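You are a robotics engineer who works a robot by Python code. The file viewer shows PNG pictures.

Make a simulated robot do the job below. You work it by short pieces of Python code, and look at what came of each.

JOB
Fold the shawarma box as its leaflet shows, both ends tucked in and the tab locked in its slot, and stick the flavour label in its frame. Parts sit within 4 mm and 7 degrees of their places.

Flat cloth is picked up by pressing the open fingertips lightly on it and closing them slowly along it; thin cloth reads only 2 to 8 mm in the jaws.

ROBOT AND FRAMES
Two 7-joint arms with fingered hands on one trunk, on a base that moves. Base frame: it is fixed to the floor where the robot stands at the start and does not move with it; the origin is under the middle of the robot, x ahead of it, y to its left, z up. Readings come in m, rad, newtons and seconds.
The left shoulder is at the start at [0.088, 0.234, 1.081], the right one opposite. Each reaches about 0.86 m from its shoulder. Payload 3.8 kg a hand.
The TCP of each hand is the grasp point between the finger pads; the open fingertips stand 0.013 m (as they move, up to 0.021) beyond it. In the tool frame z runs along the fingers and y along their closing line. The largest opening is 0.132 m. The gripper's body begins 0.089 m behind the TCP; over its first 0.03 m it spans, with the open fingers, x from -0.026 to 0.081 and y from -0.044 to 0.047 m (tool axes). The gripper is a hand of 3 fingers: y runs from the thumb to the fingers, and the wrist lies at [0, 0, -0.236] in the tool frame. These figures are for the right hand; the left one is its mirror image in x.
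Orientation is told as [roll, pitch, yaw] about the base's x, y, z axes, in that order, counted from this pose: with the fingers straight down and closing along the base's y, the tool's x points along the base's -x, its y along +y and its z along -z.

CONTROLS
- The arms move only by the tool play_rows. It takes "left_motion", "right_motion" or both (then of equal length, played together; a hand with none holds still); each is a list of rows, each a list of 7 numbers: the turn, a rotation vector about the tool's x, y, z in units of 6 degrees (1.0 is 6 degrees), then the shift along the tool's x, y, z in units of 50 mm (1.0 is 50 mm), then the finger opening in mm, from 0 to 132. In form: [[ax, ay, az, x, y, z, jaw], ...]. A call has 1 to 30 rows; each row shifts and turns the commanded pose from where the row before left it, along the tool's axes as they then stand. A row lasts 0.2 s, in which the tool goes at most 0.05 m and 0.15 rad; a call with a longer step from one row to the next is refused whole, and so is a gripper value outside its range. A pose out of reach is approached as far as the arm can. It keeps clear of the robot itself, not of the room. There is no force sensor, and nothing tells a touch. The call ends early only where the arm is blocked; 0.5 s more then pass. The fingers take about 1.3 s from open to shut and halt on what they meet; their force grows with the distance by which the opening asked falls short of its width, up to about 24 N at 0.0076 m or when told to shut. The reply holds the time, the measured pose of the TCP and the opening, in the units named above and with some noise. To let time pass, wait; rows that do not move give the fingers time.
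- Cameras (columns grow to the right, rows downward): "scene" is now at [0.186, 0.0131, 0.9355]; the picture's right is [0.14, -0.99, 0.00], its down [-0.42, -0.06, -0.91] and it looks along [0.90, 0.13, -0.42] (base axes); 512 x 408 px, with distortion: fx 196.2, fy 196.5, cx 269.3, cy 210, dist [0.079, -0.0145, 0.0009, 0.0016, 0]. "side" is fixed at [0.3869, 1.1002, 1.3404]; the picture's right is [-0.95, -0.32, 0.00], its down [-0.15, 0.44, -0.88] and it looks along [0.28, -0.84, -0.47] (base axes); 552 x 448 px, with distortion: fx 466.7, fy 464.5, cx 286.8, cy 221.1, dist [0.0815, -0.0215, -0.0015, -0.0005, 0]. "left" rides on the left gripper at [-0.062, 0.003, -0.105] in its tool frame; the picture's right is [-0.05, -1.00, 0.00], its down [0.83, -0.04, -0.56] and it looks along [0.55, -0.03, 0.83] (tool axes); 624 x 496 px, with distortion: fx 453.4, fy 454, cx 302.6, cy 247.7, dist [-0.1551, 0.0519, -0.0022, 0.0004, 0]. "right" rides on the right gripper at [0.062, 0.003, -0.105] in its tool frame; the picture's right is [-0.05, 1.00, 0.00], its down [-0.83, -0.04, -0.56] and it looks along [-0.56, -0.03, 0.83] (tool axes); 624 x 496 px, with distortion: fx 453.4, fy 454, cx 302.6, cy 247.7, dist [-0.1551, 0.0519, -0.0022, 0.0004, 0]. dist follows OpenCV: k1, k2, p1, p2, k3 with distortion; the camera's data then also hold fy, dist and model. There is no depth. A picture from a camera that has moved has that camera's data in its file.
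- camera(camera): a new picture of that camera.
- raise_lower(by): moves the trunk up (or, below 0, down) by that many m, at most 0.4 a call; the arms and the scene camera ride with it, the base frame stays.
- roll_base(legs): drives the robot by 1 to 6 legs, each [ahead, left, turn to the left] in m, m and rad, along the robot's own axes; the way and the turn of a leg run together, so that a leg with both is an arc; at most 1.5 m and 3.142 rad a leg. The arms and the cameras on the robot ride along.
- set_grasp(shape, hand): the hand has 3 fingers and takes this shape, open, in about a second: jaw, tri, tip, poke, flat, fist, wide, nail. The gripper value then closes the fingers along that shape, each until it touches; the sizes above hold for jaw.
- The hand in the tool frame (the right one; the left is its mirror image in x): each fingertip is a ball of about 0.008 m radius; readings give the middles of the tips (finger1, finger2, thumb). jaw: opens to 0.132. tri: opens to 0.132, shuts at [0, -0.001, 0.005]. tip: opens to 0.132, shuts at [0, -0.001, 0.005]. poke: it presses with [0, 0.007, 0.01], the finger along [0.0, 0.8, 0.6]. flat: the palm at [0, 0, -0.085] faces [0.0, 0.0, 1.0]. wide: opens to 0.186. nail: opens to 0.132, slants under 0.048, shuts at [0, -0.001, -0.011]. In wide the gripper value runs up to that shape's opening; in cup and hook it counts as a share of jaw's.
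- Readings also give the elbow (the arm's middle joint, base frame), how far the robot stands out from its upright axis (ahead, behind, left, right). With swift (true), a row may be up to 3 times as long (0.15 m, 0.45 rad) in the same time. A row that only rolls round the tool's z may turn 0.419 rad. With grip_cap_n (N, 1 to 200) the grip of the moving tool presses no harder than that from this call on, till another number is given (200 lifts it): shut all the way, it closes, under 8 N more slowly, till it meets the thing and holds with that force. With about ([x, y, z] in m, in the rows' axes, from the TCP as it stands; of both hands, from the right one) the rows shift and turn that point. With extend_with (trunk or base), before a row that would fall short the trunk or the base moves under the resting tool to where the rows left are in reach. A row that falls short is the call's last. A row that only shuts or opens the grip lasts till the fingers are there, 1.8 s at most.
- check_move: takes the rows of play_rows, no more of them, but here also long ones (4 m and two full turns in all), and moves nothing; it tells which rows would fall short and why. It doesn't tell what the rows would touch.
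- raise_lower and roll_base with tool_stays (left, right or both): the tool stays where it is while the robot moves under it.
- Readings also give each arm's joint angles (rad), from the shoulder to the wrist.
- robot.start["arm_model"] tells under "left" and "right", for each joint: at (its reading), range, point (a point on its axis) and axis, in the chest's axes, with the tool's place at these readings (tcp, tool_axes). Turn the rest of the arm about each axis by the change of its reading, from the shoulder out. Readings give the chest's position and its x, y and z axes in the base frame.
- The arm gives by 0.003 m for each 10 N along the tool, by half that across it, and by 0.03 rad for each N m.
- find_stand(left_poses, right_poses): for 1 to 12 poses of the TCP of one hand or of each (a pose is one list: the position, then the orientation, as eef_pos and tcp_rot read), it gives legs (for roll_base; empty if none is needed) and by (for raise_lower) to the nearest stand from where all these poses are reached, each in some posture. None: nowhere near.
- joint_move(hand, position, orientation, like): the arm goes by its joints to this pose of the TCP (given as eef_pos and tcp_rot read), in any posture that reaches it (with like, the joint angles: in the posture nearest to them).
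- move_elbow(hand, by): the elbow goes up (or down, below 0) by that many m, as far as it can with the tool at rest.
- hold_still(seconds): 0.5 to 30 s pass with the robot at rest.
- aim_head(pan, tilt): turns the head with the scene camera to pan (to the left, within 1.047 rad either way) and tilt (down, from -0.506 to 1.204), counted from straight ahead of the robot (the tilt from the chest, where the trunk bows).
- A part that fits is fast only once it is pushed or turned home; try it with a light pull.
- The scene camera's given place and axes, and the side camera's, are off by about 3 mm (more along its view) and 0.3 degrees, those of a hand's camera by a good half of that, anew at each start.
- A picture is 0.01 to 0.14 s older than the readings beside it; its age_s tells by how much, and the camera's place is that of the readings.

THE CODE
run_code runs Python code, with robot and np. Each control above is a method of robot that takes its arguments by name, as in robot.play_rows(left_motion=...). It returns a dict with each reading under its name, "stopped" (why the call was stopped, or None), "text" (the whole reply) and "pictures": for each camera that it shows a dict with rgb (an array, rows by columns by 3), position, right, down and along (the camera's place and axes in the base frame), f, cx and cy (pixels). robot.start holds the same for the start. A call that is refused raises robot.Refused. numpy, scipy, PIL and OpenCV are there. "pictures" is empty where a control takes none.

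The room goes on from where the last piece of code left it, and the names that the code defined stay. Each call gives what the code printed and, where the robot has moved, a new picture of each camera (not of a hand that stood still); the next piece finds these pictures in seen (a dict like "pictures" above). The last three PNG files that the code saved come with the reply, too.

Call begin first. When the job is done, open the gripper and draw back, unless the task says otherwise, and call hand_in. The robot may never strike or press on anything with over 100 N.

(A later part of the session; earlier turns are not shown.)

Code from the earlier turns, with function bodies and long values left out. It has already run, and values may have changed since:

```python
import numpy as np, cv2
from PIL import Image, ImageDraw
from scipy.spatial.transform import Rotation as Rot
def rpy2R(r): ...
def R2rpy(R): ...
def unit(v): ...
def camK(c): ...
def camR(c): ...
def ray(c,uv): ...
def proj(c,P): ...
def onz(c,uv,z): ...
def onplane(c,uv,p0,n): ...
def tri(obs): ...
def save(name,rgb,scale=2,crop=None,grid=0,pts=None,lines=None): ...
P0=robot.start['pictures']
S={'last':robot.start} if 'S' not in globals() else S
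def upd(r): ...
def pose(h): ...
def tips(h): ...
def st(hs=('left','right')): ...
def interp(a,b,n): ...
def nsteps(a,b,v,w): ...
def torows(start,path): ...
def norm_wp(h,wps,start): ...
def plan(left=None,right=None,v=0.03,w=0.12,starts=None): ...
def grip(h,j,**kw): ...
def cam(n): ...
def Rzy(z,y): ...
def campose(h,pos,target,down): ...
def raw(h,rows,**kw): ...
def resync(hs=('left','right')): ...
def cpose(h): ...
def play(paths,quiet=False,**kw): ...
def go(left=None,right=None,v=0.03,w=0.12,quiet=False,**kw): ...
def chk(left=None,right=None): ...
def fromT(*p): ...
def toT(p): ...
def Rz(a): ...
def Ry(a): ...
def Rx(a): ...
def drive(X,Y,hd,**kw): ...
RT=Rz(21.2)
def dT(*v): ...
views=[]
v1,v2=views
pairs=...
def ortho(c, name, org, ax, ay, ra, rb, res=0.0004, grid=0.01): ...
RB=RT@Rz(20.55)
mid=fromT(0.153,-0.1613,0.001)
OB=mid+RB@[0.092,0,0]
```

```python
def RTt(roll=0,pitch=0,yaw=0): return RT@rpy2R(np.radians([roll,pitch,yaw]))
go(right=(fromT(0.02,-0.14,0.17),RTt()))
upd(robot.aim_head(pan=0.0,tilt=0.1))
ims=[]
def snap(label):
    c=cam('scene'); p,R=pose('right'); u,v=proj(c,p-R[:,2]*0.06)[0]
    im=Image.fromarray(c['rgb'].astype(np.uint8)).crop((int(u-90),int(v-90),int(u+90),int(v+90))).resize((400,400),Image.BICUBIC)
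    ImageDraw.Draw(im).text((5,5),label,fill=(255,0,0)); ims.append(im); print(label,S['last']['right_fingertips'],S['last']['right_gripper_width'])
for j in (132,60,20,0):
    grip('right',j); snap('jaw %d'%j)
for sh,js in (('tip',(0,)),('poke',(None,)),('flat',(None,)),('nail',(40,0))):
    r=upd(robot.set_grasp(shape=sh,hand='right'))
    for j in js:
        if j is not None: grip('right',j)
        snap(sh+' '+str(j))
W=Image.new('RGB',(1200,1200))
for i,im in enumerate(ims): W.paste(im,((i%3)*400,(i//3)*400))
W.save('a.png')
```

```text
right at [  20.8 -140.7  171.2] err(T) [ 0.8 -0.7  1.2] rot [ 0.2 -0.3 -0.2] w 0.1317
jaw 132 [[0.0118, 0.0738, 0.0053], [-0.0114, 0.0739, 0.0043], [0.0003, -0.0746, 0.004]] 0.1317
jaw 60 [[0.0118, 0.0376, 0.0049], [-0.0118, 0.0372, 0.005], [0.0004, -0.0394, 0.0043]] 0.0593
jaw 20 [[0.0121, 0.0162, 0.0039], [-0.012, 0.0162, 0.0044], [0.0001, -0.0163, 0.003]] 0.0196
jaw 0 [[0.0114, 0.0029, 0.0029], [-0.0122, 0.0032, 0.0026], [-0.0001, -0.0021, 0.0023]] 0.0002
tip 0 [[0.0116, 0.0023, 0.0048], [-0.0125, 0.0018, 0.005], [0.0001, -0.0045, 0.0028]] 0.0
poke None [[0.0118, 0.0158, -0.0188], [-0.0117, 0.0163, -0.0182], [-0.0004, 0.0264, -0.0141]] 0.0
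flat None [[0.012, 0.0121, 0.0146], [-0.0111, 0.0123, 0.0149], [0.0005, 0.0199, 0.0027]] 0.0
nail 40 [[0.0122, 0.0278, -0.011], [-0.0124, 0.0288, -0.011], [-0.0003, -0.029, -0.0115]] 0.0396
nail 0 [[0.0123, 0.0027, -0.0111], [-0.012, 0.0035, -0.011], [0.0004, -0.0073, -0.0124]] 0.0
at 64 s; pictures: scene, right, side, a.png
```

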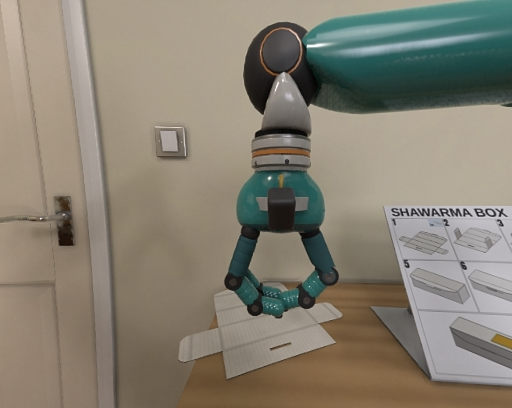

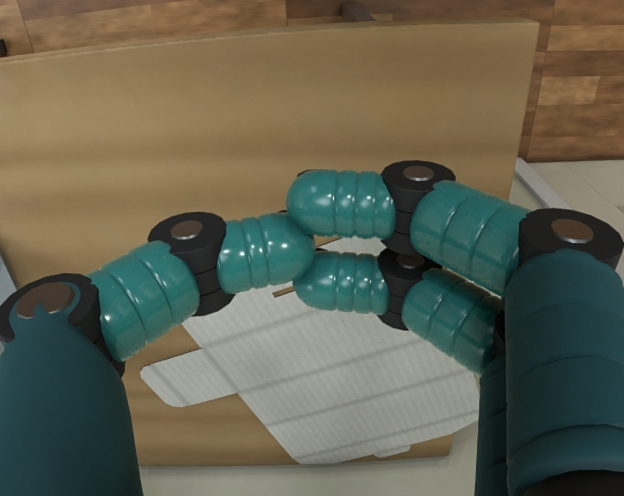

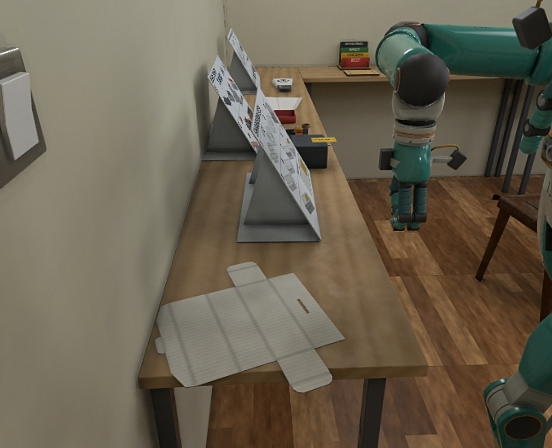

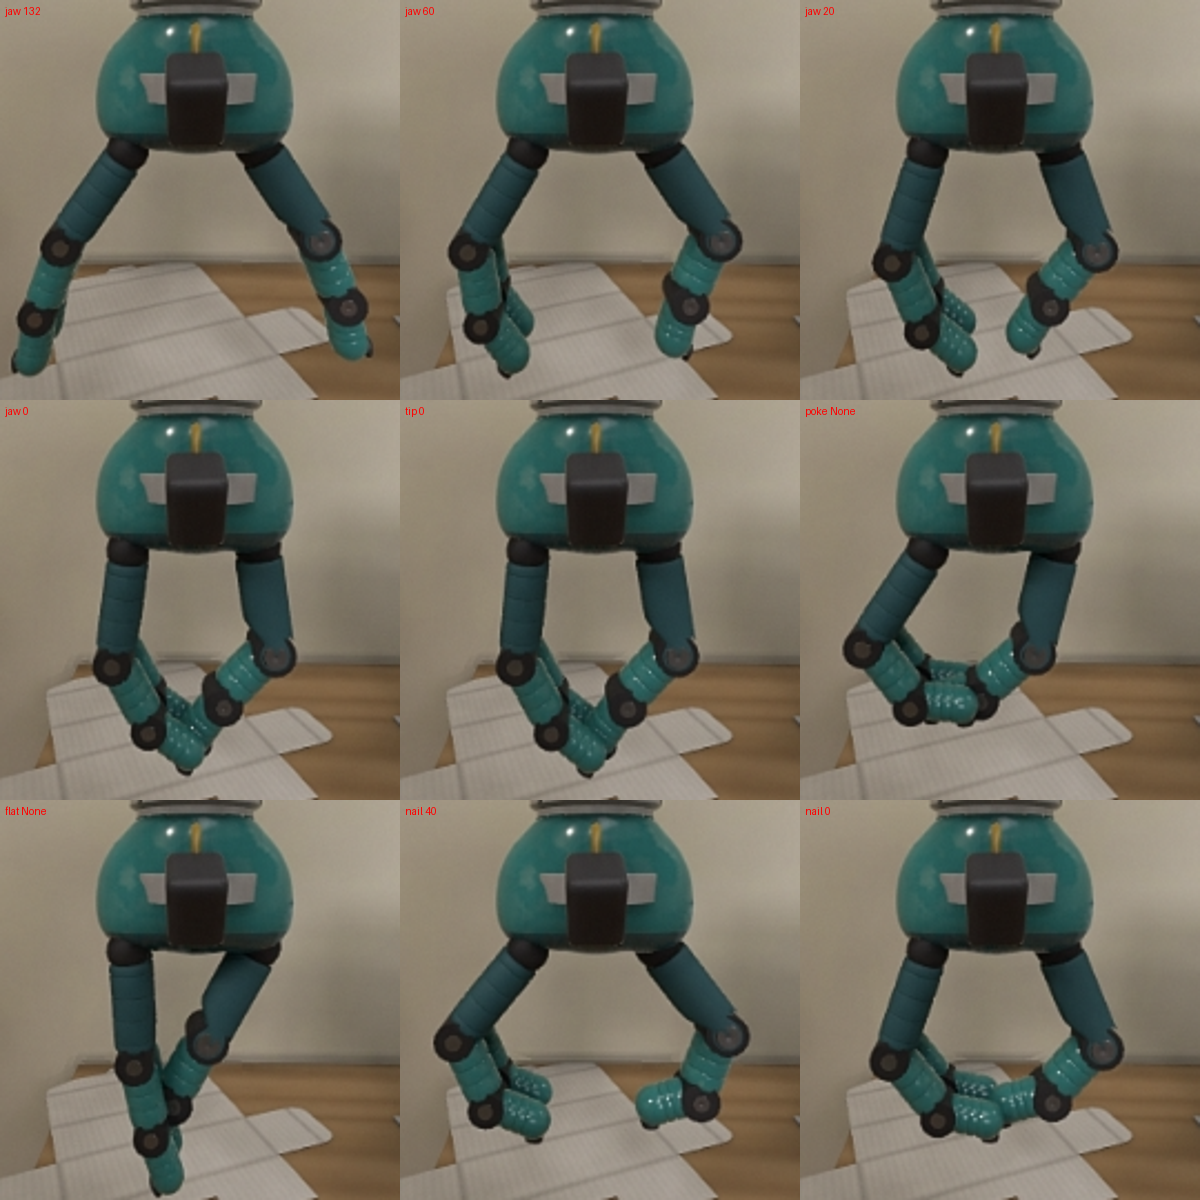

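```python
lib4 = r'''
from scipy.optimize import least_squares
from scipy.ndimage import map_coordinates, gaussian_filter
# panel: parent, hinge origin in parent (mm), outward direction in parent, outline (u outward, v along hinge)
def sym(pts): return pts+[(u,-v) for u,v in pts[::-1]]
PAN={'base':(None,None,None,sym([(-33.5,105.5),(33.5,105.5)])),
 'front':('base',(-33.5,0),(-1,0),sym([(0,107),(57.5,107)])),
 'back':('base',(33.5,0),(1,0),sym([(0,107),(58,107)])),
 'lid':('back',(58,0),(1,0),sym([(0,107),(70,107)])),
 'flap':('lid',(70,0),(1,0),sym([(0,107),(14.5,103),(28.8,68)])),
 'tab':('flap',(28.8,0),(1,0),sym([(0,21),(4,21),(11.5,16)])),
 'endL':('base',(0,105.5),(0,1),sym([(0,33),(56.5,33)])),
 'endR':('base',(0,-105.5),(0,-1),sym([(0,33),(56.5,33)])),
 'tonL':('endL',(56.5,0),(1,0),sym([(0,32.5),(8,32.5),(16,28.5),(20,21)])),
 'tonR':('endR',(56.5,0),(1,0),sym([(0,32.5),(8,32.5),(16,28.5),(20,21)]))}
SLOT=sym([(26.8,22.2),(32.2,22.2)])
def frames(B):
    F={'base':(fromT(B['X']/1000,B['Y']/1000,B['Z']/1000),RT@Rz(B['yaw'])@Ry(B.get('pitch',0))@Rx(B.get('roll',0)))}
    for n,(par,o,d,_) in PAN.items():
        if par is None: continue
        p,R=F[par]; M=np.array([[d[0],-d[1],0],[d[1],d[0],0],[0,0,1.]])
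        F[n]=(p+R@np.array([o[0],o[1],0])/1000,R@M@Ry(-B.get(n,0)))
    return F
def pt(B,n,u,v,w=0):
    p,R=frames(B)[n]; return p+R@np.array([u,v,w])/1000
def edges(B,creases=True):
    F=frames(B);E=[]
    for n,(par,o,d,poly) in PAN.items():
        p,R=F[n]
        for pl in ([poly,SLOT] if n=='front' else [poly]):
            Q=p+np.array([(u,v,0) for u,v in pl])/1000@R.T
            for i in range(len(Q)):
                if pl is poly and (n=='base' or i==len(Q)-1) and not (creases and n!='base'): continue
                E.append((n,Q[i],Q[(i+1)%len(Q)],pl is poly and i==len(Q)-1))
    return E
def hidden(B,c,P):
    F=frames(B);o=np.array(c['position']);H=np.zeros(len(P),bool)
    from matplotlib.path import Path as _P
    for n,(par,_,_,poly) in PAN.items():
        p,R=F[n];a=(o-p)@R;b=(P-p)@R
        t=a[2]/(a[2]-b[:,2]+1e-12);x=a+(b-a)*t[:,None]
        H|=(t>0)&(np.abs(b[:,2])>0.0015)&(t<1)&inpoly(x[:,:2]*1000,poly)
    return H
def inpoly(x,poly):
    poly=np.array(poly);s=[]
    for i in range(len(poly)):
        a,b=poly[i],poly[(i+1)%len(poly)];s.append((b[0]-a[0])*(x[:,1]-a[1])-(b[1]-a[1])*(x[:,0]-a[0]))
    s=np.array(s);return (s>0).all(0)|(s<0).all(0)
def hidden(B,c,P):
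    F=frames(B);o=np.array(c['position']);H=np.zeros(len(P),bool)
    for n,(par,_,_,poly) in PAN.items():
        p,R=F[n];a=(o-p)@R;b=(P-p)@R
        t=a[2]/(a[2]-b[:,2]+1e-12);x=a+(b-a)*t[:,None]
        H|=(t>0)&(np.abs(b[:,2])>0.0015)&(t<1)&inpoly(x[:,:2]*1000,poly)
    return H
def samples(B,step=0.004,layout=None):
    E=edges(B);P=[];D=[];L=[];meta=[]
    for i,(n,a,b,cr) in enumerate(E):
        k=layout[i] if layout else max(1,int(np.linalg.norm(b-a)/step)); L.append(k)
        t=(np.arange(k)+0.5)/k; P.append(a+t[:,None]*(b-a)); D.append(np.tile(unit(b-a),(k,1))); meta+=[(n,cr)]*k
    return np.vstack(P),np.vstack(D),L,meta
def overlay(name,c,B,scale=2,crop=None,auto=True,grid=0,extra=None):
    P,D,L,meta=samples(B,0.003);vis=~hidden(B,c,P)&((P-c['position'])@c['along']>0.03);uv=proj(c,P[vis])
    h,w=c['rgb'].shape[:2]
    if crop is None and auto:
        x0,y0=np.maximum(uv.min(0)-25,0);x1,y1=np.minimum(uv.max(0)+25,[w,h]);crop=(int(x0),int(y0),int(x1),int(y1))
        scale=min(1100/(crop[2]-crop[0]),900/(crop[3]-crop[1]))
    save(name,c,scale,crop,grid=grid);im=Image.open(name);d=ImageDraw.Draw(im);x0,y0=crop[:2] if crop else (0,0)
    for u,v in uv:
        X,Y=(u+0.5-x0)*scale,(v+0.5-y0)*scale;d.rectangle([X-0.7,Y-0.7,X+0.7,Y+0.7],fill=(255,0,0))
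    if extra is not None:
        for u,v in proj(c,extra):
            X,Y=(u+0.5-x0)*scale,(v+0.5-y0)*scale;d.ellipse([X-3,Y-3,X+3,Y+3],outline=(255,255,0))
    im.save(name)
def cardness(c):
    im=np.asarray(c['rgb']).astype(float);mx=im.max(2);mn=im.min(2);return (mx-mn)/(mx+1),mx
def fit(B,cams,keys,ranges=(10,6,3,2),only=None,verbose=True):
    B=dict(B);pre=[]
    for c in cams:
        im=np.asarray(c['rgb']).astype(float);sat,mx=cardness(c)
        teal=((im[...,1]-im[...,0])>0.18*(im[...,1]+5))|(mx<45)
        teal=cv2.dilate(cv2.morphologyEx(teal.astype(np.uint8),cv2.MORPH_OPEN,np.ones((3,3),np.uint8)),np.ones((5,5),np.uint8))
        pre.append((gaussian_filter(im[...,2],0.7),teal))
    for rg in ranges:
        P,D,L,meta=samples(B);obs=[]
        use=np.array([(not cr or abs(B.get(n,0))>35) and (only is None or n in only) for n,cr in meta])
        # side edges shared with a flat child are no edges
        for c,(g,teal) in zip(cams,pre):
            h,w=g.shape;ok=use&~hidden(B,c,P)&((P-c['position'])@c['along']>0.03)
            uv=proj(c,P);t=proj(c,P+0.001*D)-uv;t/=np.linalg.norm(t,axis=1)[:,None]+1e-9;nn=np.c_[-t[:,1],t[:,0]]
            ok&=(uv[:,0]>3)&(uv[:,0]<w-4)&(uv[:,1]>3)&(uv[:,1]<h-4)
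            idx=np.where(ok)[0]
            if not len(idx): continue
            s=np.arange(-rg-0.5,rg+0.51,0.25);X=uv[idx,None,:]+s[None,:,None]*nn[idx,None,:]
            I=map_coordinates(g,[X[...,1],X[...,0]],order=1,mode='nearest');G=np.abs(I[:,4:]-I[:,:-4]);s2=s[2:-2]
            k=(G*np.exp(-0.5*(s2/(1.2*rg))**2)).argmax(1);gm=G[np.arange(len(k)),k];q=uv[idx]+s2[k][:,None]*nn[idx]
            tl=map_coordinates(teal,[q[:,1],q[:,0]],order=0,mode='nearest')>0
            good=(gm>4)&~tl&(k>0)&(k<len(s2)-1)
            obs.append((c,idx[good],q[good],nn[idx[good]],np.minimum(gm[good]/12,1)))
        def res(x):
            b=dict(B);b.update(zip(keys,x));Pq=samples(b,layout=L)[0]
            return np.concatenate([((proj(c,Pq[i])-q)*n_).sum(1)*wt for c,i,q,n_,wt in obs if len(i)]+[0.02*(x-x0)])
        x0=np.array([B.get(k,0.) for k in keys],float)
        sol=least_squares(res,x0,loss='cauchy',f_scale=max(0.5,rg/4),diff_step=None,x_scale=1.0)
        B.update({k:float(v) for k,v in zip(keys,sol.x)})
    if verbose: print({k:round(B[k],1) for k in keys},'n',len(sol.fun),'med',round(float(np.median(np.abs(sol.fun))),2))
    return B
'''
open('lib4.py','w').write(lib4); exec(lib4)
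B=dict(X=238.2,Y=-129.4,Z=1.0,yaw=20.55)
for cs in ([v1],[v2]): fit(B,cs,['X','Y','yaw'])
B=fit(B,[v1,v2],['X','Y','Z','yaw'])
fit(B,[P0['side']],['X','Y','yaw'])
overlay('a.png',v1,B); overlay('b.png',P0['side'],B)
```

```text
{'X': 238.1, 'Y': -129.2, 'yaw': 20.5} n 437 med 0.25
{'X': 238.5, 'Y': -129.6, 'yaw': 20.4} n 299 med 0.26
{'X': 238.5, 'Y': -129.4, 'Z': 0.6, 'yaw': 20.5} n 735 med 0.27
{'X': 239.3, 'Y': -134.2, 'yaw': 20.4} n 470 med 0.27
at 64 s; pictures: a.png, b.png
```

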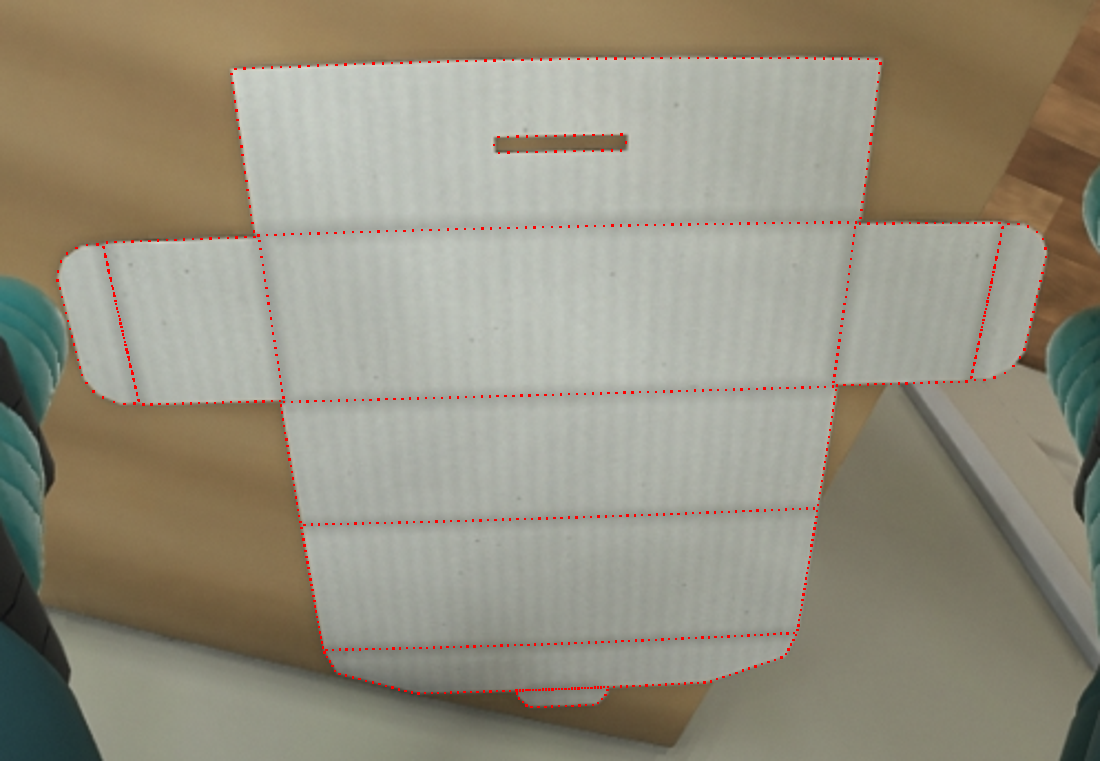

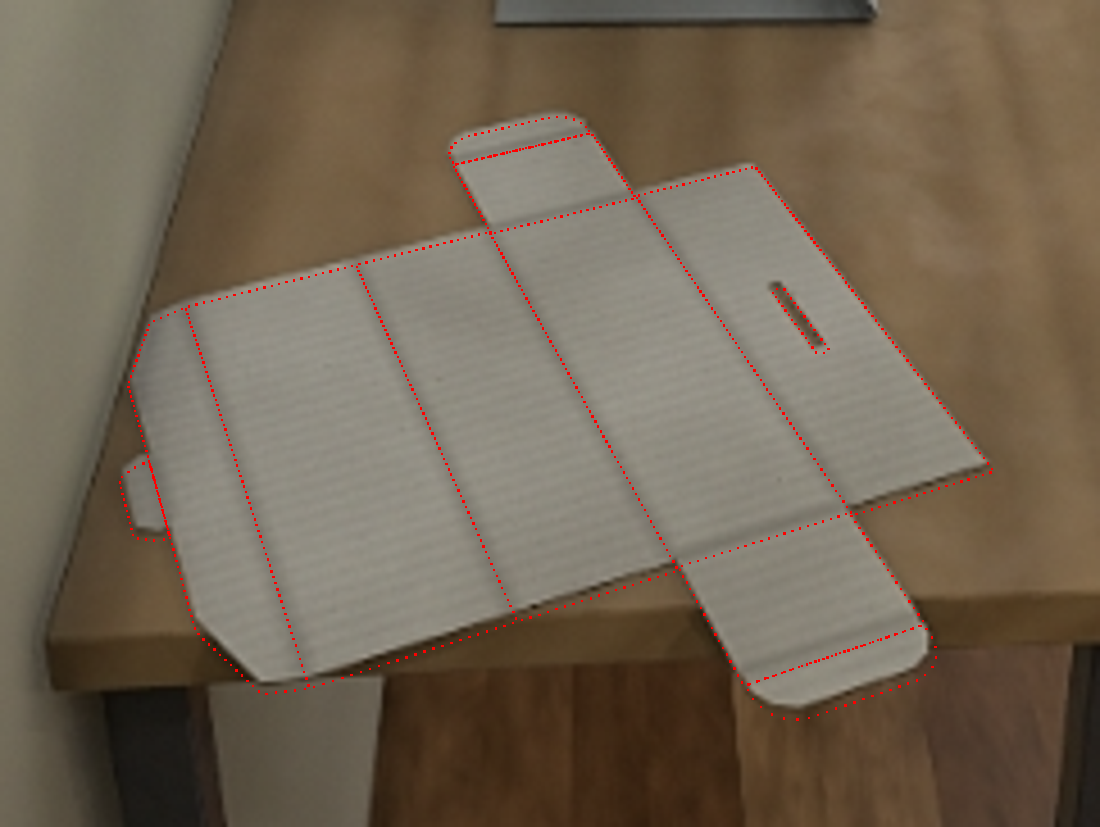

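```python
upd(robot.set_grasp(shape='jaw',hand='right')); grip('right',100)
upd(robot.raise_lower(by=-0.04)); drive(-0.33,-0.08,0); resync(); upd(robot.aim_head(pan=0.0,tilt=0.6)); st()
p=pt(B,'base',0,0,60); R=RTt(yaw=B['yaw'])
chk(right=[(p,R),(p-[0,0,0.05],),(fromT(0.02,-0.10,0.011),RTt())])
```

```text
base T [-0.3279 -0.08  ] 0.05673419935354033
left [0.3023, 0.7025, 1.1427] [-0.1 -0.2 21.2] w 0.1319 jaw q [1.785, 1.503, -0.681, 2.073, -1.007, 2.011, -0.387] elb [0.107, 0.8775, 1.2357]
right [0.454, 0.4584, 0.9295] [-0.2  0.  20.9] w 0.0974 jaw q [1.635, 0.634, -1.026, 1.906, 1.487, -1.798, 0.012] elb [0.5338, 0.1781, 1.1038]
t 70.3 base [0.0744, 0.326, 0.371] chest [0.0903, 0.3338, 1.1385] trunk [-0.434, 0.047]
every row is in reach
right fingertips at the last pose, as now bent (base frame): [[0.375, 0.483, 0.806], [0.397, 0.492, 0.806], [0.428, 0.379, 0.807]]
at 70 s; pictures: scene, right, left, side
```

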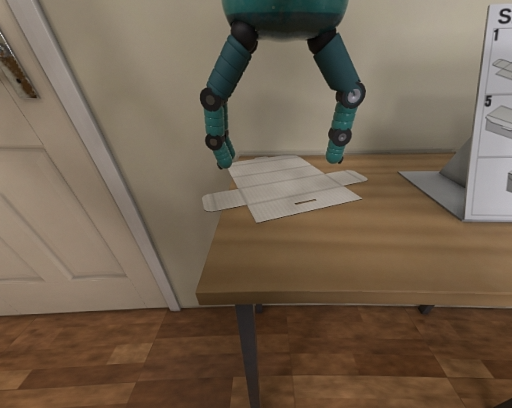

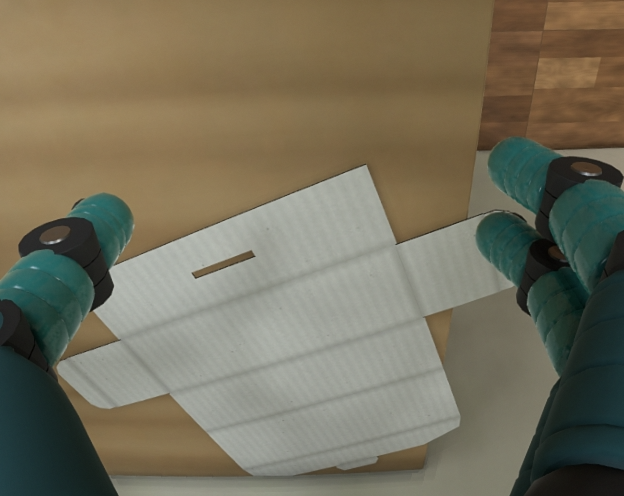

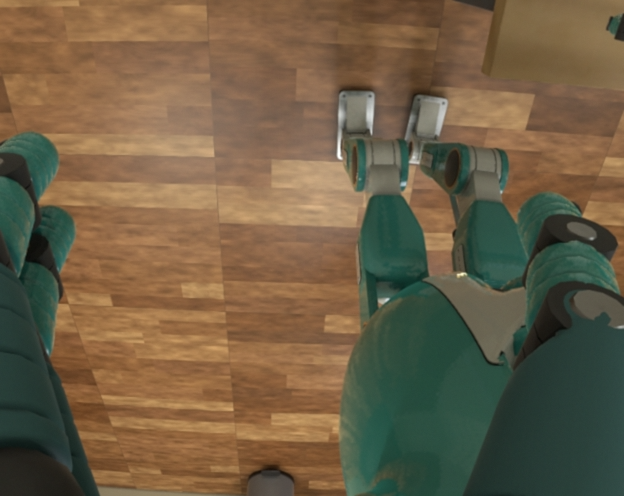

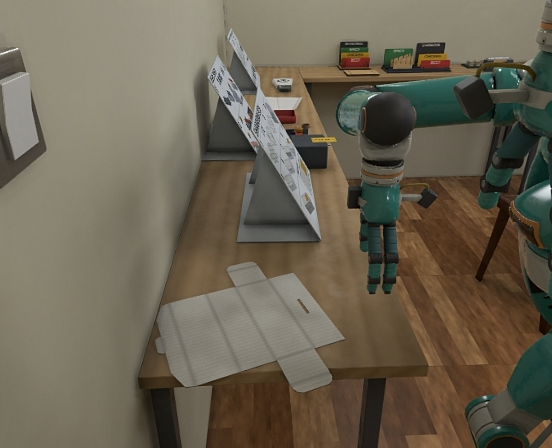

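```python
B=fit(B,[seen['right']],['X','Y','yaw'])
R=RTt(yaw=B['yaw'])
go(right=[(pt(B,'base',20,0,80),R),(pt(B,'base',20,0,25),R)])
for h in (17,15,13,11.5,10):
    go(right=(pt(B,'base',20,0,h),R),v=0.005); print(h,np.round(toT(tips('right'))[:,2]*1000,1),S['last']['right_fingertips'])
```

```text
{'X': 238.9, 'Y': -128.2, 'yaw': 20.4} n 420 med 0.25
  right at [ 260.9 -122.7   25.3] err(T) [ 3.2 -1.5 -0.3] rot [ 0.2 -0.2  0. ] w 0.0974
  right at [ 258.4 -123.3   16.4] err(T) [ 0.7 -2.1 -1.2] rot [ 0.1 -0.1  0. ] w 0.0974
17 [11.6 10.9 12.6] [[0.0124, 0.0586, 0.0049], [-0.0116, 0.0577, 0.0056], [-0.0004, -0.0588, 0.0037]]
  right at [ 259.1 -121.5   15.4] err(T) [ 1.4 -0.3 -0.2] rot [ 0.1 -0.1  0. ] w 0.0974
15 [10.6  9.9 11.6] [[0.0124, 0.0586, 0.0049], [-0.0116, 0.0577, 0.0056], [-0.0004, -0.0588, 0.0037]]
  right at [ 259.1 -121.5   15.3] err(T) [ 1.4 -0.3  1.7] rot [ 0.2 -0.2  0. ] w 0.0974
13 [10.5  9.9 11.5] [[0.0124, 0.0586, 0.0049], [-0.0116, 0.0577, 0.0056], [-0.0004, -0.0588, 0.0037]]
  right at [ 259.5 -123.4   14.6] err(T) [ 1.9 -2.2  2.5] rot [ 0.3 -0.1  0.1] w 0.0972
11.5 [10.   9.3 10.6] [[0.0124, 0.0586, 0.0049], [-0.0116, 0.0577, 0.0056], [-0.0004, -0.0588, 0.0037]]
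  right at [ 259.6 -123.5   14.4] err(T) [ 1.9 -2.3  3.8] rot [ 0.3 -0.1  0.2] w 0.0988
10 [ 9.8  9.1 10.4] [[0.0124, 0.0586, 0.0049], [-0.0116, 0.0577, 0.0056], [-0.0004, -0.0588, 0.0037]]
at 75 s; pictures: scene, right, side
```

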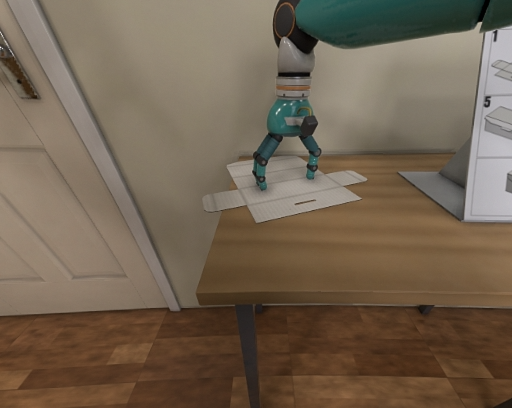

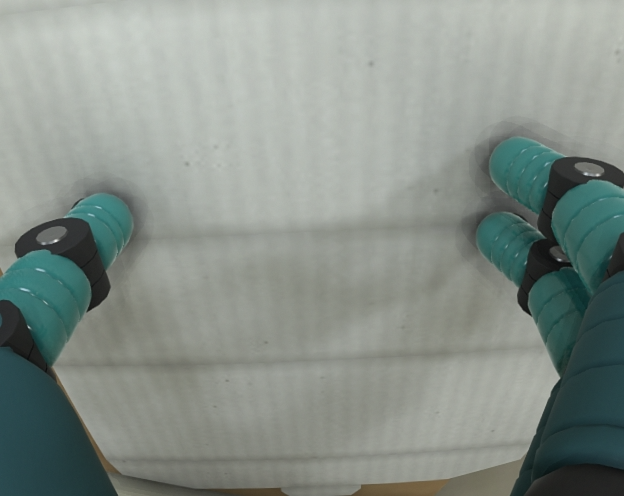

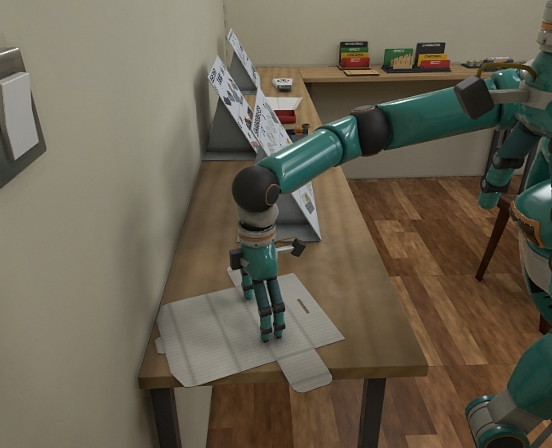

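```python
def moveB(B,**kw): b=dict(B); b.update(kw); return b
B2=moveB(B,X=B['X']-40)
go(right=[(pt(B,'base',20,0,11.5),),(pt(B2,'base',20,0,11.5),)],v=0.008)
c=cam('right'); s_=cam('side'); B=fit(B2,[c],['X','Y','yaw']); fit(B2,[s_],['X','Y','yaw']); print(B2); overlay('a.png',s_,B)
```

```text
right at [ 221.2 -121.1   15.2] err(T) [3.5 0.2 3.1] rot [ 0.5 -0.4  0.1] w 0.1
{'X': 185.7, 'Y': -116.4, 'yaw': 22.3} n 11 med 0.11
{'X': 220.2, 'Y': -134.1, 'yaw': 20.0} n 418 med 0.26
{'X': 198.93406679795754, 'Y': -128.20937330881128, 'Z': 0.5769070061385413, 'yaw': 20.42517415127258}
at 77 s; pictures: scene, right, side, a.png
```

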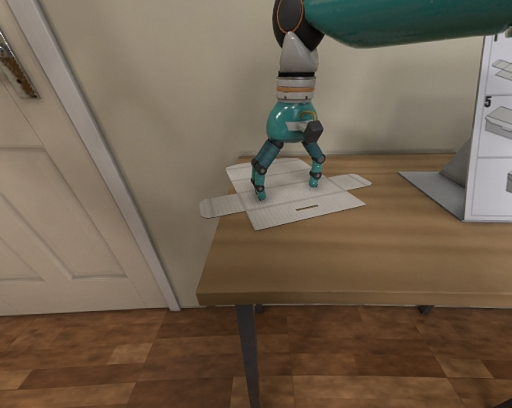

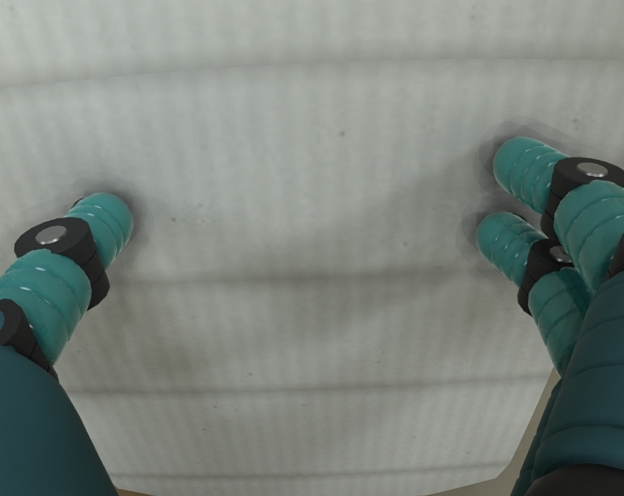

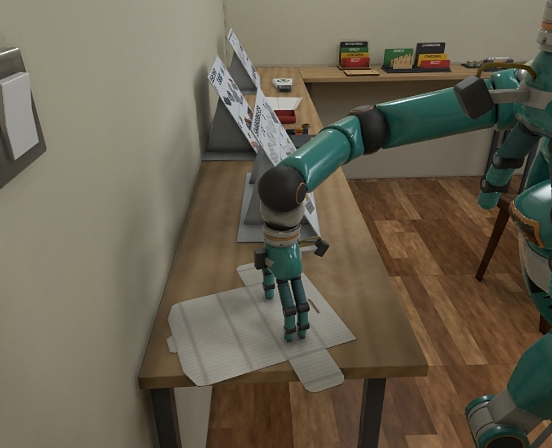

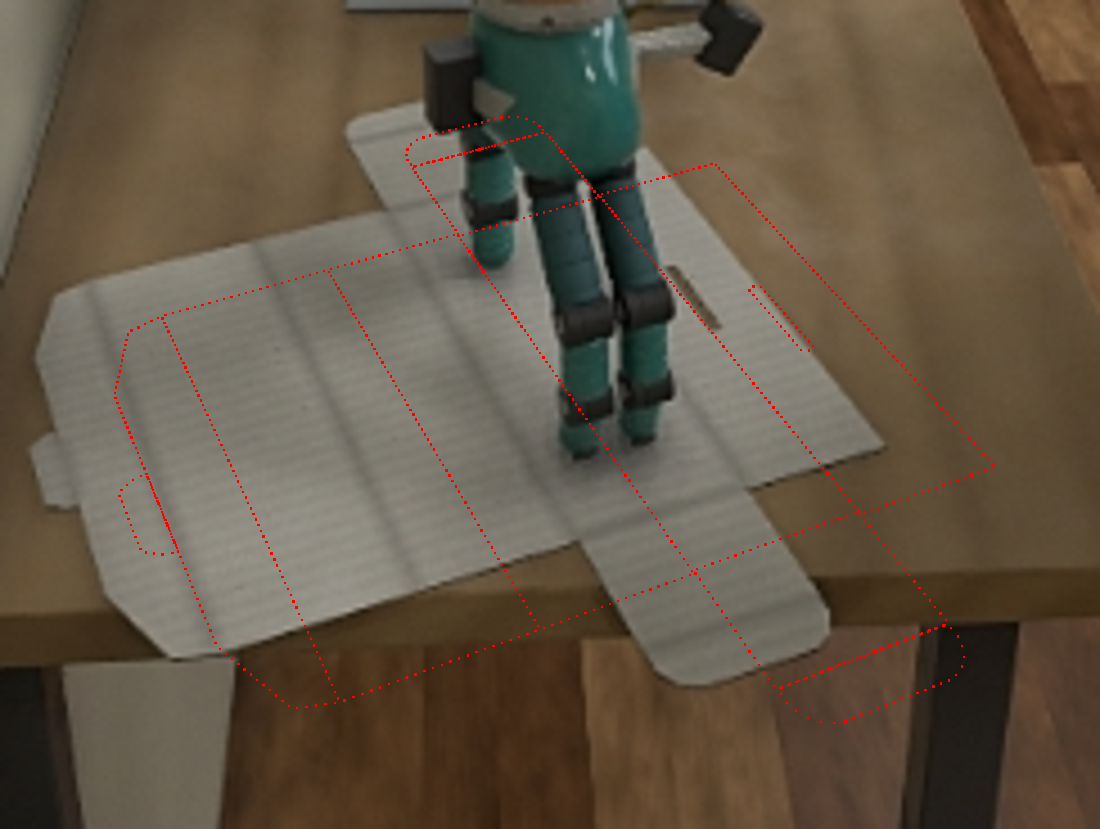

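```python
lib5=r'''
CAL={} if 'CAL' not in globals() else CAL
def adj(c,x):
    c=dict(c);M=camR(c);Q=Rot.from_rotvec(np.radians(x[3:])).as_matrix();M2=Q@M
    c['position']=np.array(c['position'])+M.T@(np.array(x[:3])/1000);c['right'],c['down'],c['along']=M2;return c
def cam(n):
    r=robot.camera(camera=n); upd(r); c=r['pictures'][n]; c['name']=n; c['raw']=dict(c)
    return adj(c,CAL[n]) if n in CAL else c
def edgeobs(B,c,rg=3):
    im=np.asarray(c['rgb']).astype(float);sat,mx=cardness(c)
    teal=((im[...,1]-im[...,0])>0.18*(im[...,1]+5))|(mx<45)
    teal=cv2.dilate(cv2.morphologyEx(teal.astype(np.uint8),cv2.MORPH_OPEN,np.ones((3,3),np.uint8)),np.ones((5,5),np.uint8));g=gaussian_filter(im[...,2],0.7)
    P,D,L,meta=samples(B);use=np.array([(not cr or abs(B.get(n,0))>35) for n,cr in meta]);h,w=g.shape
    ok=use&~hidden(B,c,P)&((P-c['position'])@c['along']>0.03)
    uv=proj(c,P);t=proj(c,P+0.001*D)-uv;t/=np.linalg.norm(t,axis=1)[:,None]+1e-9;nn=np.c_[-t[:,1],t[:,0]]
    ok&=(uv[:,0]>3)&(uv[:,0]<w-4)&(uv[:,1]>3)&(uv[:,1]<h-4);idx=np.where(ok)[0]
    s=np.arange(-rg-0.5,rg+0.51,0.25);X=uv[idx,None,:]+s[None,:,None]*nn[idx,None,:]
    I=map_coordinates(g,[X[...,1],X[...,0]],order=1,mode='nearest');G=np.abs(I[:,4:]-I[:,:-4]);s2=s[2:-2]
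    k=G.argmax(1);gm=G[np.arange(len(k)),k];q=uv[idx]+s2[k][:,None]*nn[idx]
    good=(gm>6)&~(map_coordinates(teal,[q[:,1],q[:,0]],order=0,mode='nearest')>0)&(k>0)&(k<len(s2)-1)
    return P[idx[good]],q[good],nn[idx[good]]
def calib(pairs,x=None):
    x=np.zeros(6) if x is None else np.array(x)
    for rg in (6,3,2):
        O=[(c,)+edgeobs(b,adj(c,x),rg) for b,c in pairs]
        f=lambda x:np.concatenate([((proj(adj(c,x),P)-q)*n).sum(1) for c,P,q,n in O]+[x/np.array([3,3,5,.3,.3,.3])*0.7])
        sol=least_squares(f,x,loss='soft_l1',f_scale=0.7);x=sol.x
    print('cal',x,'med',np.median(np.abs(sol.fun)));return x
'''
open('lib5.py','w').write(lib5); exec(lib5)
B0=dict(X=238.5,Y=-129.4,Z=0.8,yaw=20.5)
CALP={'side':[(B0,P0['side'])]}
CAL['side']=calib(CALP['side'])
B=fit(moveB(B0,X=220),[cam('side')],['X','Y','yaw'])
p,R=cpose('right')
go(right=[(p+[0,0,0.015],),(pt(B,'base',15,-10,25),RTt(yaw=B['yaw']),132)]); grip('right',132)
for h in (15,12,10):
    go(right=(pt(B,'base',15,-10,h),),v=0.005); print(h,np.round(toT(tips('right'))[:,2]*1000,1))
B2=moveB(B,X=B['X']-30)
go(right=[(pt(B2,'base',15,-10,10),)],v=0.006)
s_=cam('side'); B=fit(moveB(B,X=B['X']-20),[s_],['X','Y','yaw'],ranges=(16,10,6,3,2)); print(B2); overlay('a.png',s_,B)
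```

```text
cal [ 2.4099  0.7241 -8.0764  0.0197  0.0704  0.0012] med 0.23509572859113853
{'X': 219.2, 'Y': -129.3, 'yaw': 20.1} n 422 med 0.25
  right at [ 236.8 -134.2   25.6] err(T) [ 0.1 -0.7 -0.2] rot [ 0.3 -0.  -0.1] w 0.1299
  right at [ 238.2 -133.1   15.9] err(T) [1.5 0.4 0.1] rot [ 0.2 -0.1 -0.1] w 0.1317
15 [10.6 11.5 11.5]
  right at [ 238.2 -132.6   14.2] err(T) [1.5 0.9 1.4] rot [ 0.2 -0.1 -0.1] w 0.1318
12 [8.9 9.8 9.8]
  right at [ 237.2 -133.    12.1] err(T) [0.5 0.5 1.3] rot [ 0.2 -0.1 -0.1] w 0.1318
10 [6.8 7.7 7.8]
  right at [ 208.2 -131.9   13.7] err(T) [1.5 1.6 2.9] rot [ 0.2 -0.3 -0.2] w 0.1317
{'X': 190.4, 'Y': -129.0, 'yaw': 19.8} n 422 med 0.24
{'X': 189.18483310263522, 'Y': -129.25664869757202, 'Z': 0.8, 'yaw': 20.083418402284206}
at 81 s; pictures: scene, right, side, a.png
```

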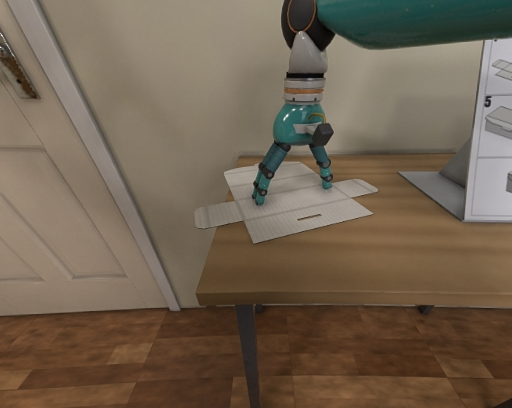

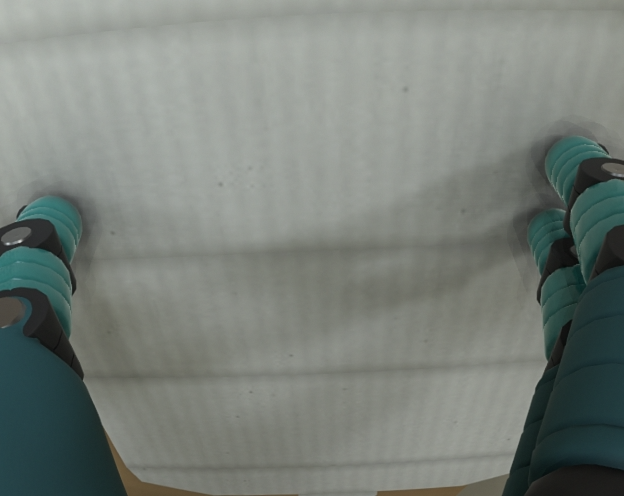

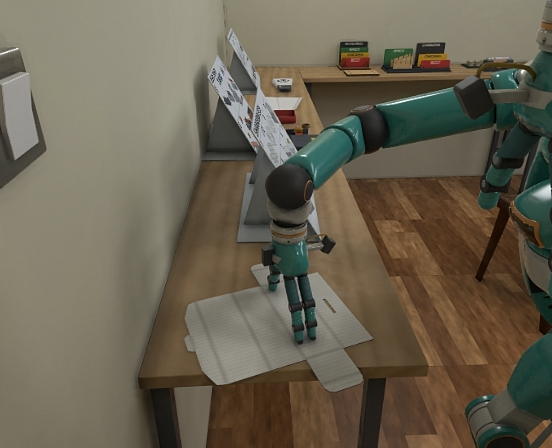

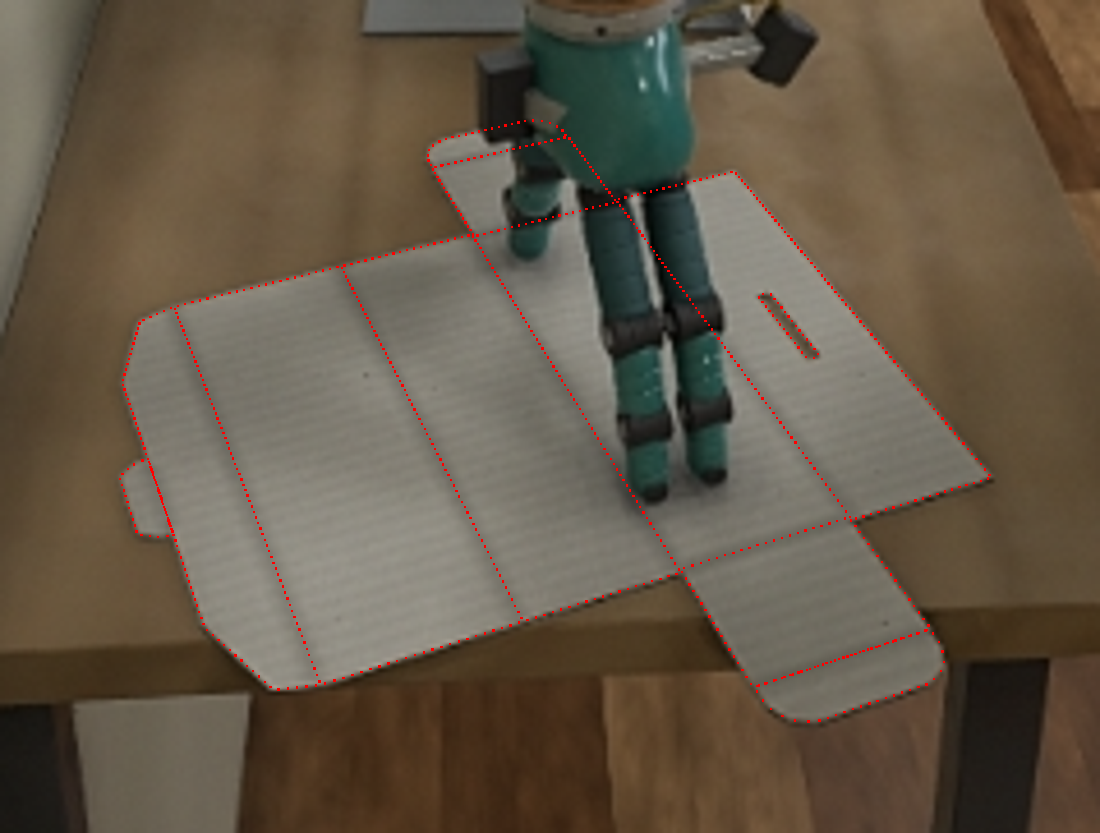

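```python
def drag(h,B,B2,v=0.012,w=0.05,**kw):
    p,R=cpose(h); pa,Ra=frames(B)['base']; pb,Rb=frames(B2)['base']
    return go(**{h:(pb+Rb@Ra.T@(p-pa),Rb@Ra.T@R)},v=v,w=w,**kw)
B2=moveB(B,X=90,Y=-105,yaw=0); drag('right',B,B2)
s_=cam('side'); B=fit(B2,[s_],['X','Y','yaw'],ranges=(16,10,6,3,2)); overlay('a.png',s_,B); st()
```

```text
right at [ 105.  -112.7   12.8] err(T) [1.3 2.1 2. ] rot [ 0.1 -0.5  0.1] w 0.1318
{'X': 91.3, 'Y': -105.3, 'yaw': 1.0} n 410 med 0.26
left [0.3021, 0.7024, 1.1428] [-0.1 -0.2 21.2] w 0.1319 jaw q [1.787, 1.503, -0.679, 2.072, -1.005, 2.012, -0.386] elb [0.1037, 0.8766, 1.2364]
right [0.4897, 0.4519, 0.8128] [ 0.1 -0.5 21.5] w 0.1318 jaw q [1.454, 0.642, -1.152, 1.803, 1.26, -1.618, -0.162] elb [0.5274, 0.1557, 1.0429]
t 83.6 base [0.0744, 0.326, 0.371] chest [0.0901, 0.3337, 1.1389] trunk [-0.434, 0.047]
at 84 s; pictures: scene, right, side, a.png
```

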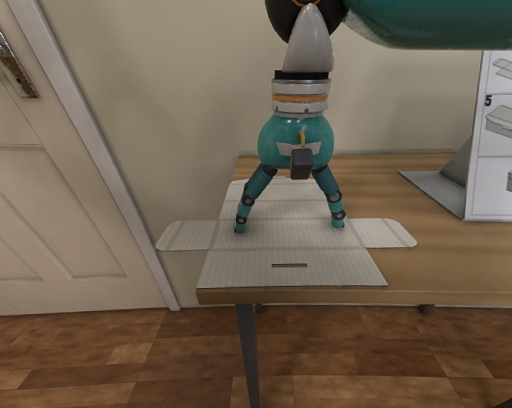

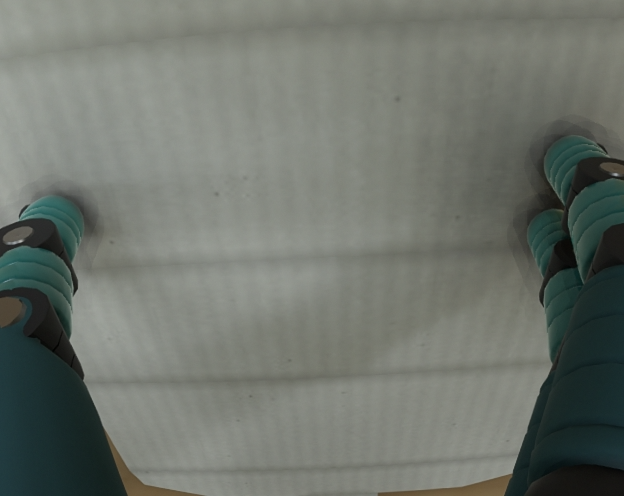

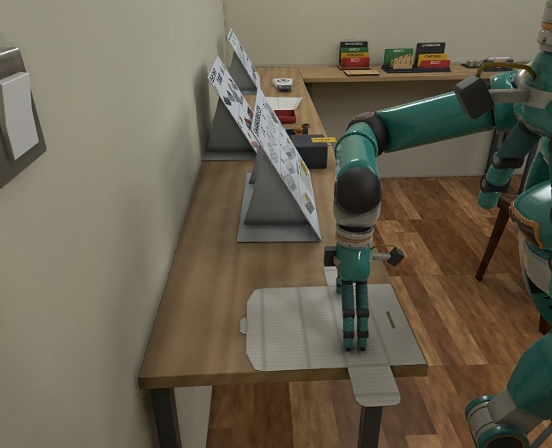

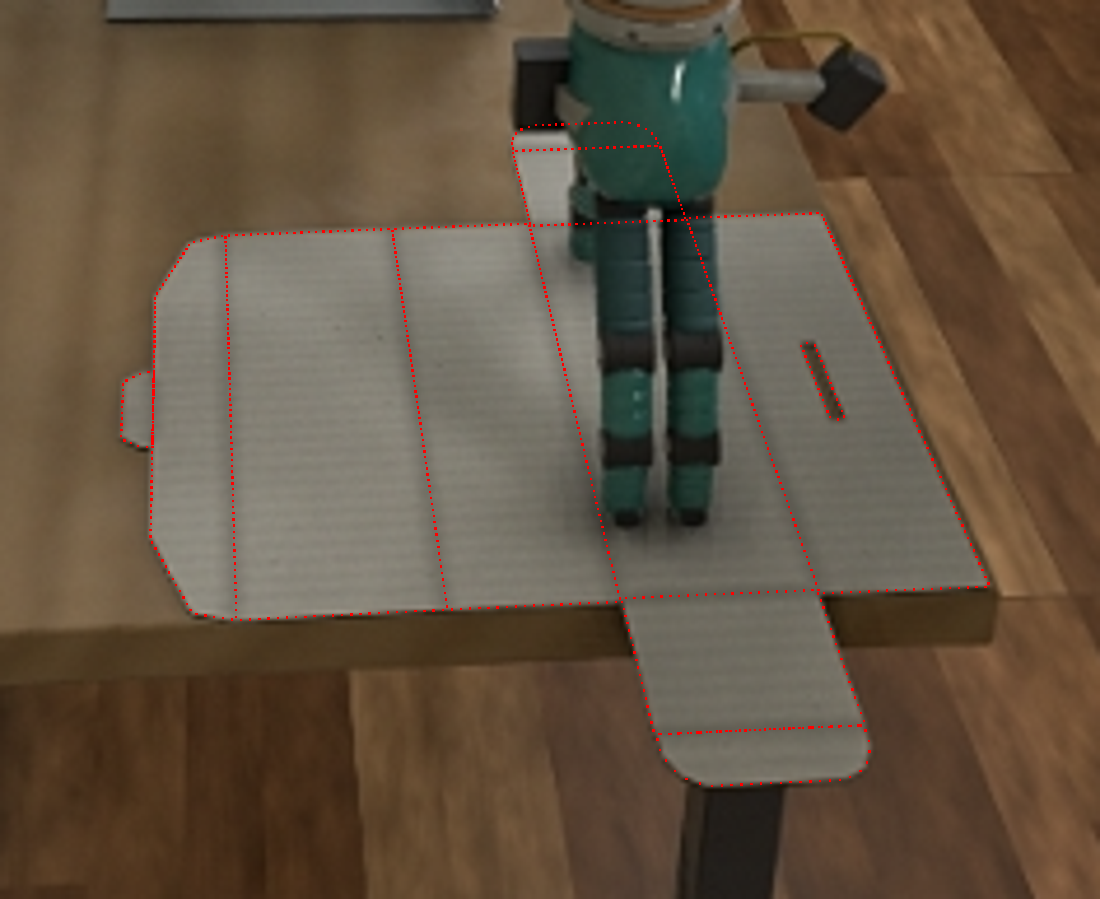

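```python
upd(robot.set_grasp(shape='flat',hand='left')); grip('left',0); resync(['left']); print(S['last']['left_fingertips'])
def Rh(yaw,pitch,roll=0):
    # hand pointing along yaw (T frame), pitch down; roll 0: tool y to the left
    return RT@Rz(yaw)@Ry(pitch)@Rx(roll)@np.array([[0,0,1.],[0,1,0],[-1,0,0]])
def pushpose(B,n,ang,u,v,R,balls,gap=0,r=0.008,t=0.0014):
    # put the balls' middle at (u,v) of panel n (turned to ang), the nearest ball touching its outer face
    p,Q=frames(moveB(B,**{n:ang}))[n]; nn=Q[:,2]; bw=np.array(balls)@R.T; m=bw.mean(0)
    s=((bw-m)@nn).max()+r+t+gap/1000
    return (p+Q@np.array([u,v,0])/1000-s*nn-m,R)
FL=np.array(S['last']['left_fingertips'])[:2]
def pl(a,gap=0): return pushpose(B,'endL',a,37,8,Rh(-45,np.clip(a-15,0,80)*25/80),FL,gap)
pre=(pl(0,12)[0]+dT(-0.06,0.06,0),pl(0)[1])
print(toT(pre[0]),[toT(pl(a)[0]) for a in (0,45,90,115)])
chk(left=[(fromT(-0.02,0.2,0.15),Rh(-20,50)),pre,pl(0,12),pl(45),pl(90),pl(115)])
```

```text
[[-0.0115, 0.0278, 0.0171], [0.0123, 0.0278, 0.0168], [0.0, 0.0251, -0.0002]]
[-0.0107  0.0893 -0.0321] [array([ 0.0493,  0.0293, -0.0201]), array([0.0494, 0.0315, 0.0169]), array([0.0508, 0.0041, 0.0449]), array([ 0.0512, -0.015 ,  0.0463])]
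left hand would fall short: row 1, 2, 3, 4, 5, 6, 7, 8 (row 1: joint 4 at its end (1 is at the shoulder); short by 0.009 m and 0.035 rad; another posture of the arm reaches the last pose; with extend_with the robot looks for a place from which the rows are in reach)
left fingertips at the last pose, as now bent (base frame): [[0.435, 0.541, 0.85], [0.426, 0.545, 0.828], [0.415, 0.547, 0.846]]
at 85 s; pictures: scene, left, side
```

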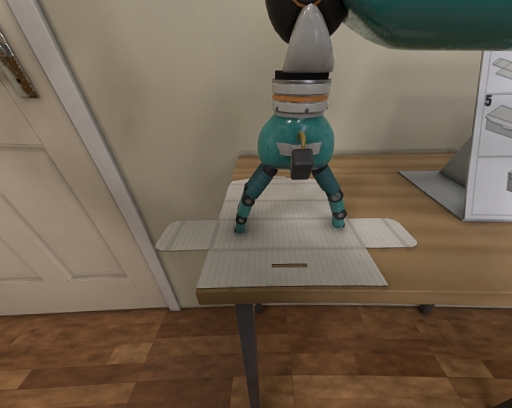

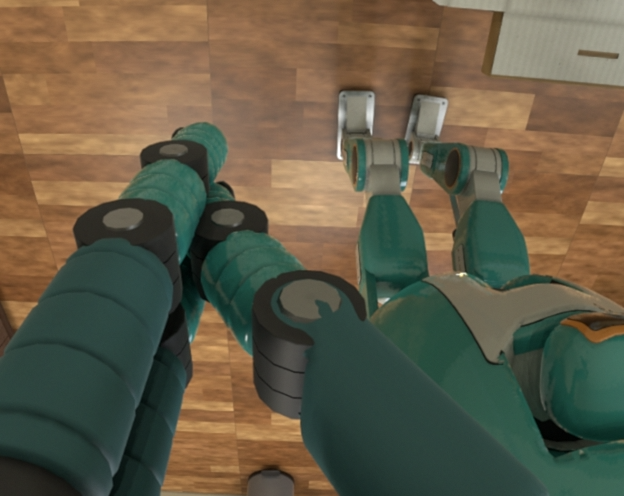

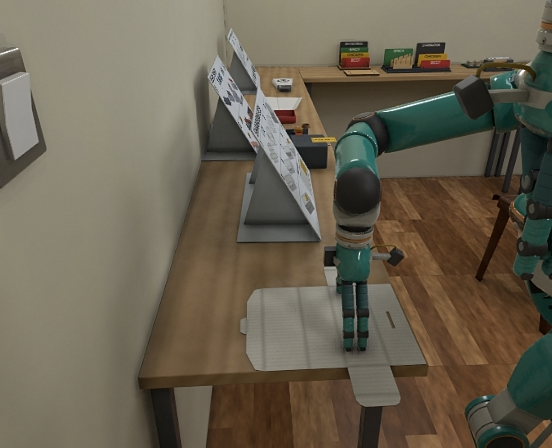

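```python
p,R=cpose('right'); go(right=(p+[0,0,0.03],),v=0.015)
drive(-0.45,-0.08,0); resync(); st(); print(S['last']['left_fingertips'])
B=fit(B,[cam('side')],['X','Y','yaw'])
FL=np.array(S['last']['left_fingertips'])[:2]
pre=(pl(0,12)[0]+dT(-0.06,0.06,0),pl(0)[1])
chk(left=[(fromT(-0.02,0.2,0.15),Rh(-20,50)),pre,pl(0,12),pl(45),pl(90),pl(115)])
chk(right=[(pt(B,'base',5,-15,40),RTt(yaw=B['yaw'])),(pt(B,'base',5,-15,10),)])
```

```text
right at [ 105.2 -113.1   41.2] err(T) [1.4 1.7 0.4] rot [ 0.1 -0.2  0.1] w 0.1319
base T [-0.449  -0.0803] -0.7454067138296129
left [0.1936, 0.6574, 1.1427] [ 0.  -0.3 20.9] w 0.0002 flat q [1.787, 1.503, -0.681, 2.072, -1.005, 2.012, -0.386] elb [-0.0051, 0.8348, 1.2371]
right [0.3771, 0.4069, 0.8413] [ 0.  -0.3 21.4] w 0.1319 jaw q [1.489, 0.654, -1.117, 1.824, 1.312, -1.662, -0.148] elb [0.4163, 0.1121, 1.0578]
t 88.0 base [-0.0386, 0.2818, 0.357] chest [-0.0227, 0.2917, 1.1377] trunk [-0.434, 0.048]
[[-0.0116, 0.027, 0.0171], [0.0123, 0.0263, 0.0165], [0.0, 0.0251, -0.0002]]
{'X': 91.1, 'Y': -105.5, 'yaw': 1.0} n 469 med 0.25
every row is in reach
left fingertips at the last pose, as now bent (base frame): [[0.432, 0.542, 0.85], [0.423, 0.546, 0.828], [0.413, 0.548, 0.846]]
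every row is in reach
right fingertips at the last pose, as now bent (base frame): [[0.445, 0.505, 0.805], [0.467, 0.515, 0.805], [0.513, 0.37, 0.806]]
at 88 s; pictures: scene, right, left, side
```

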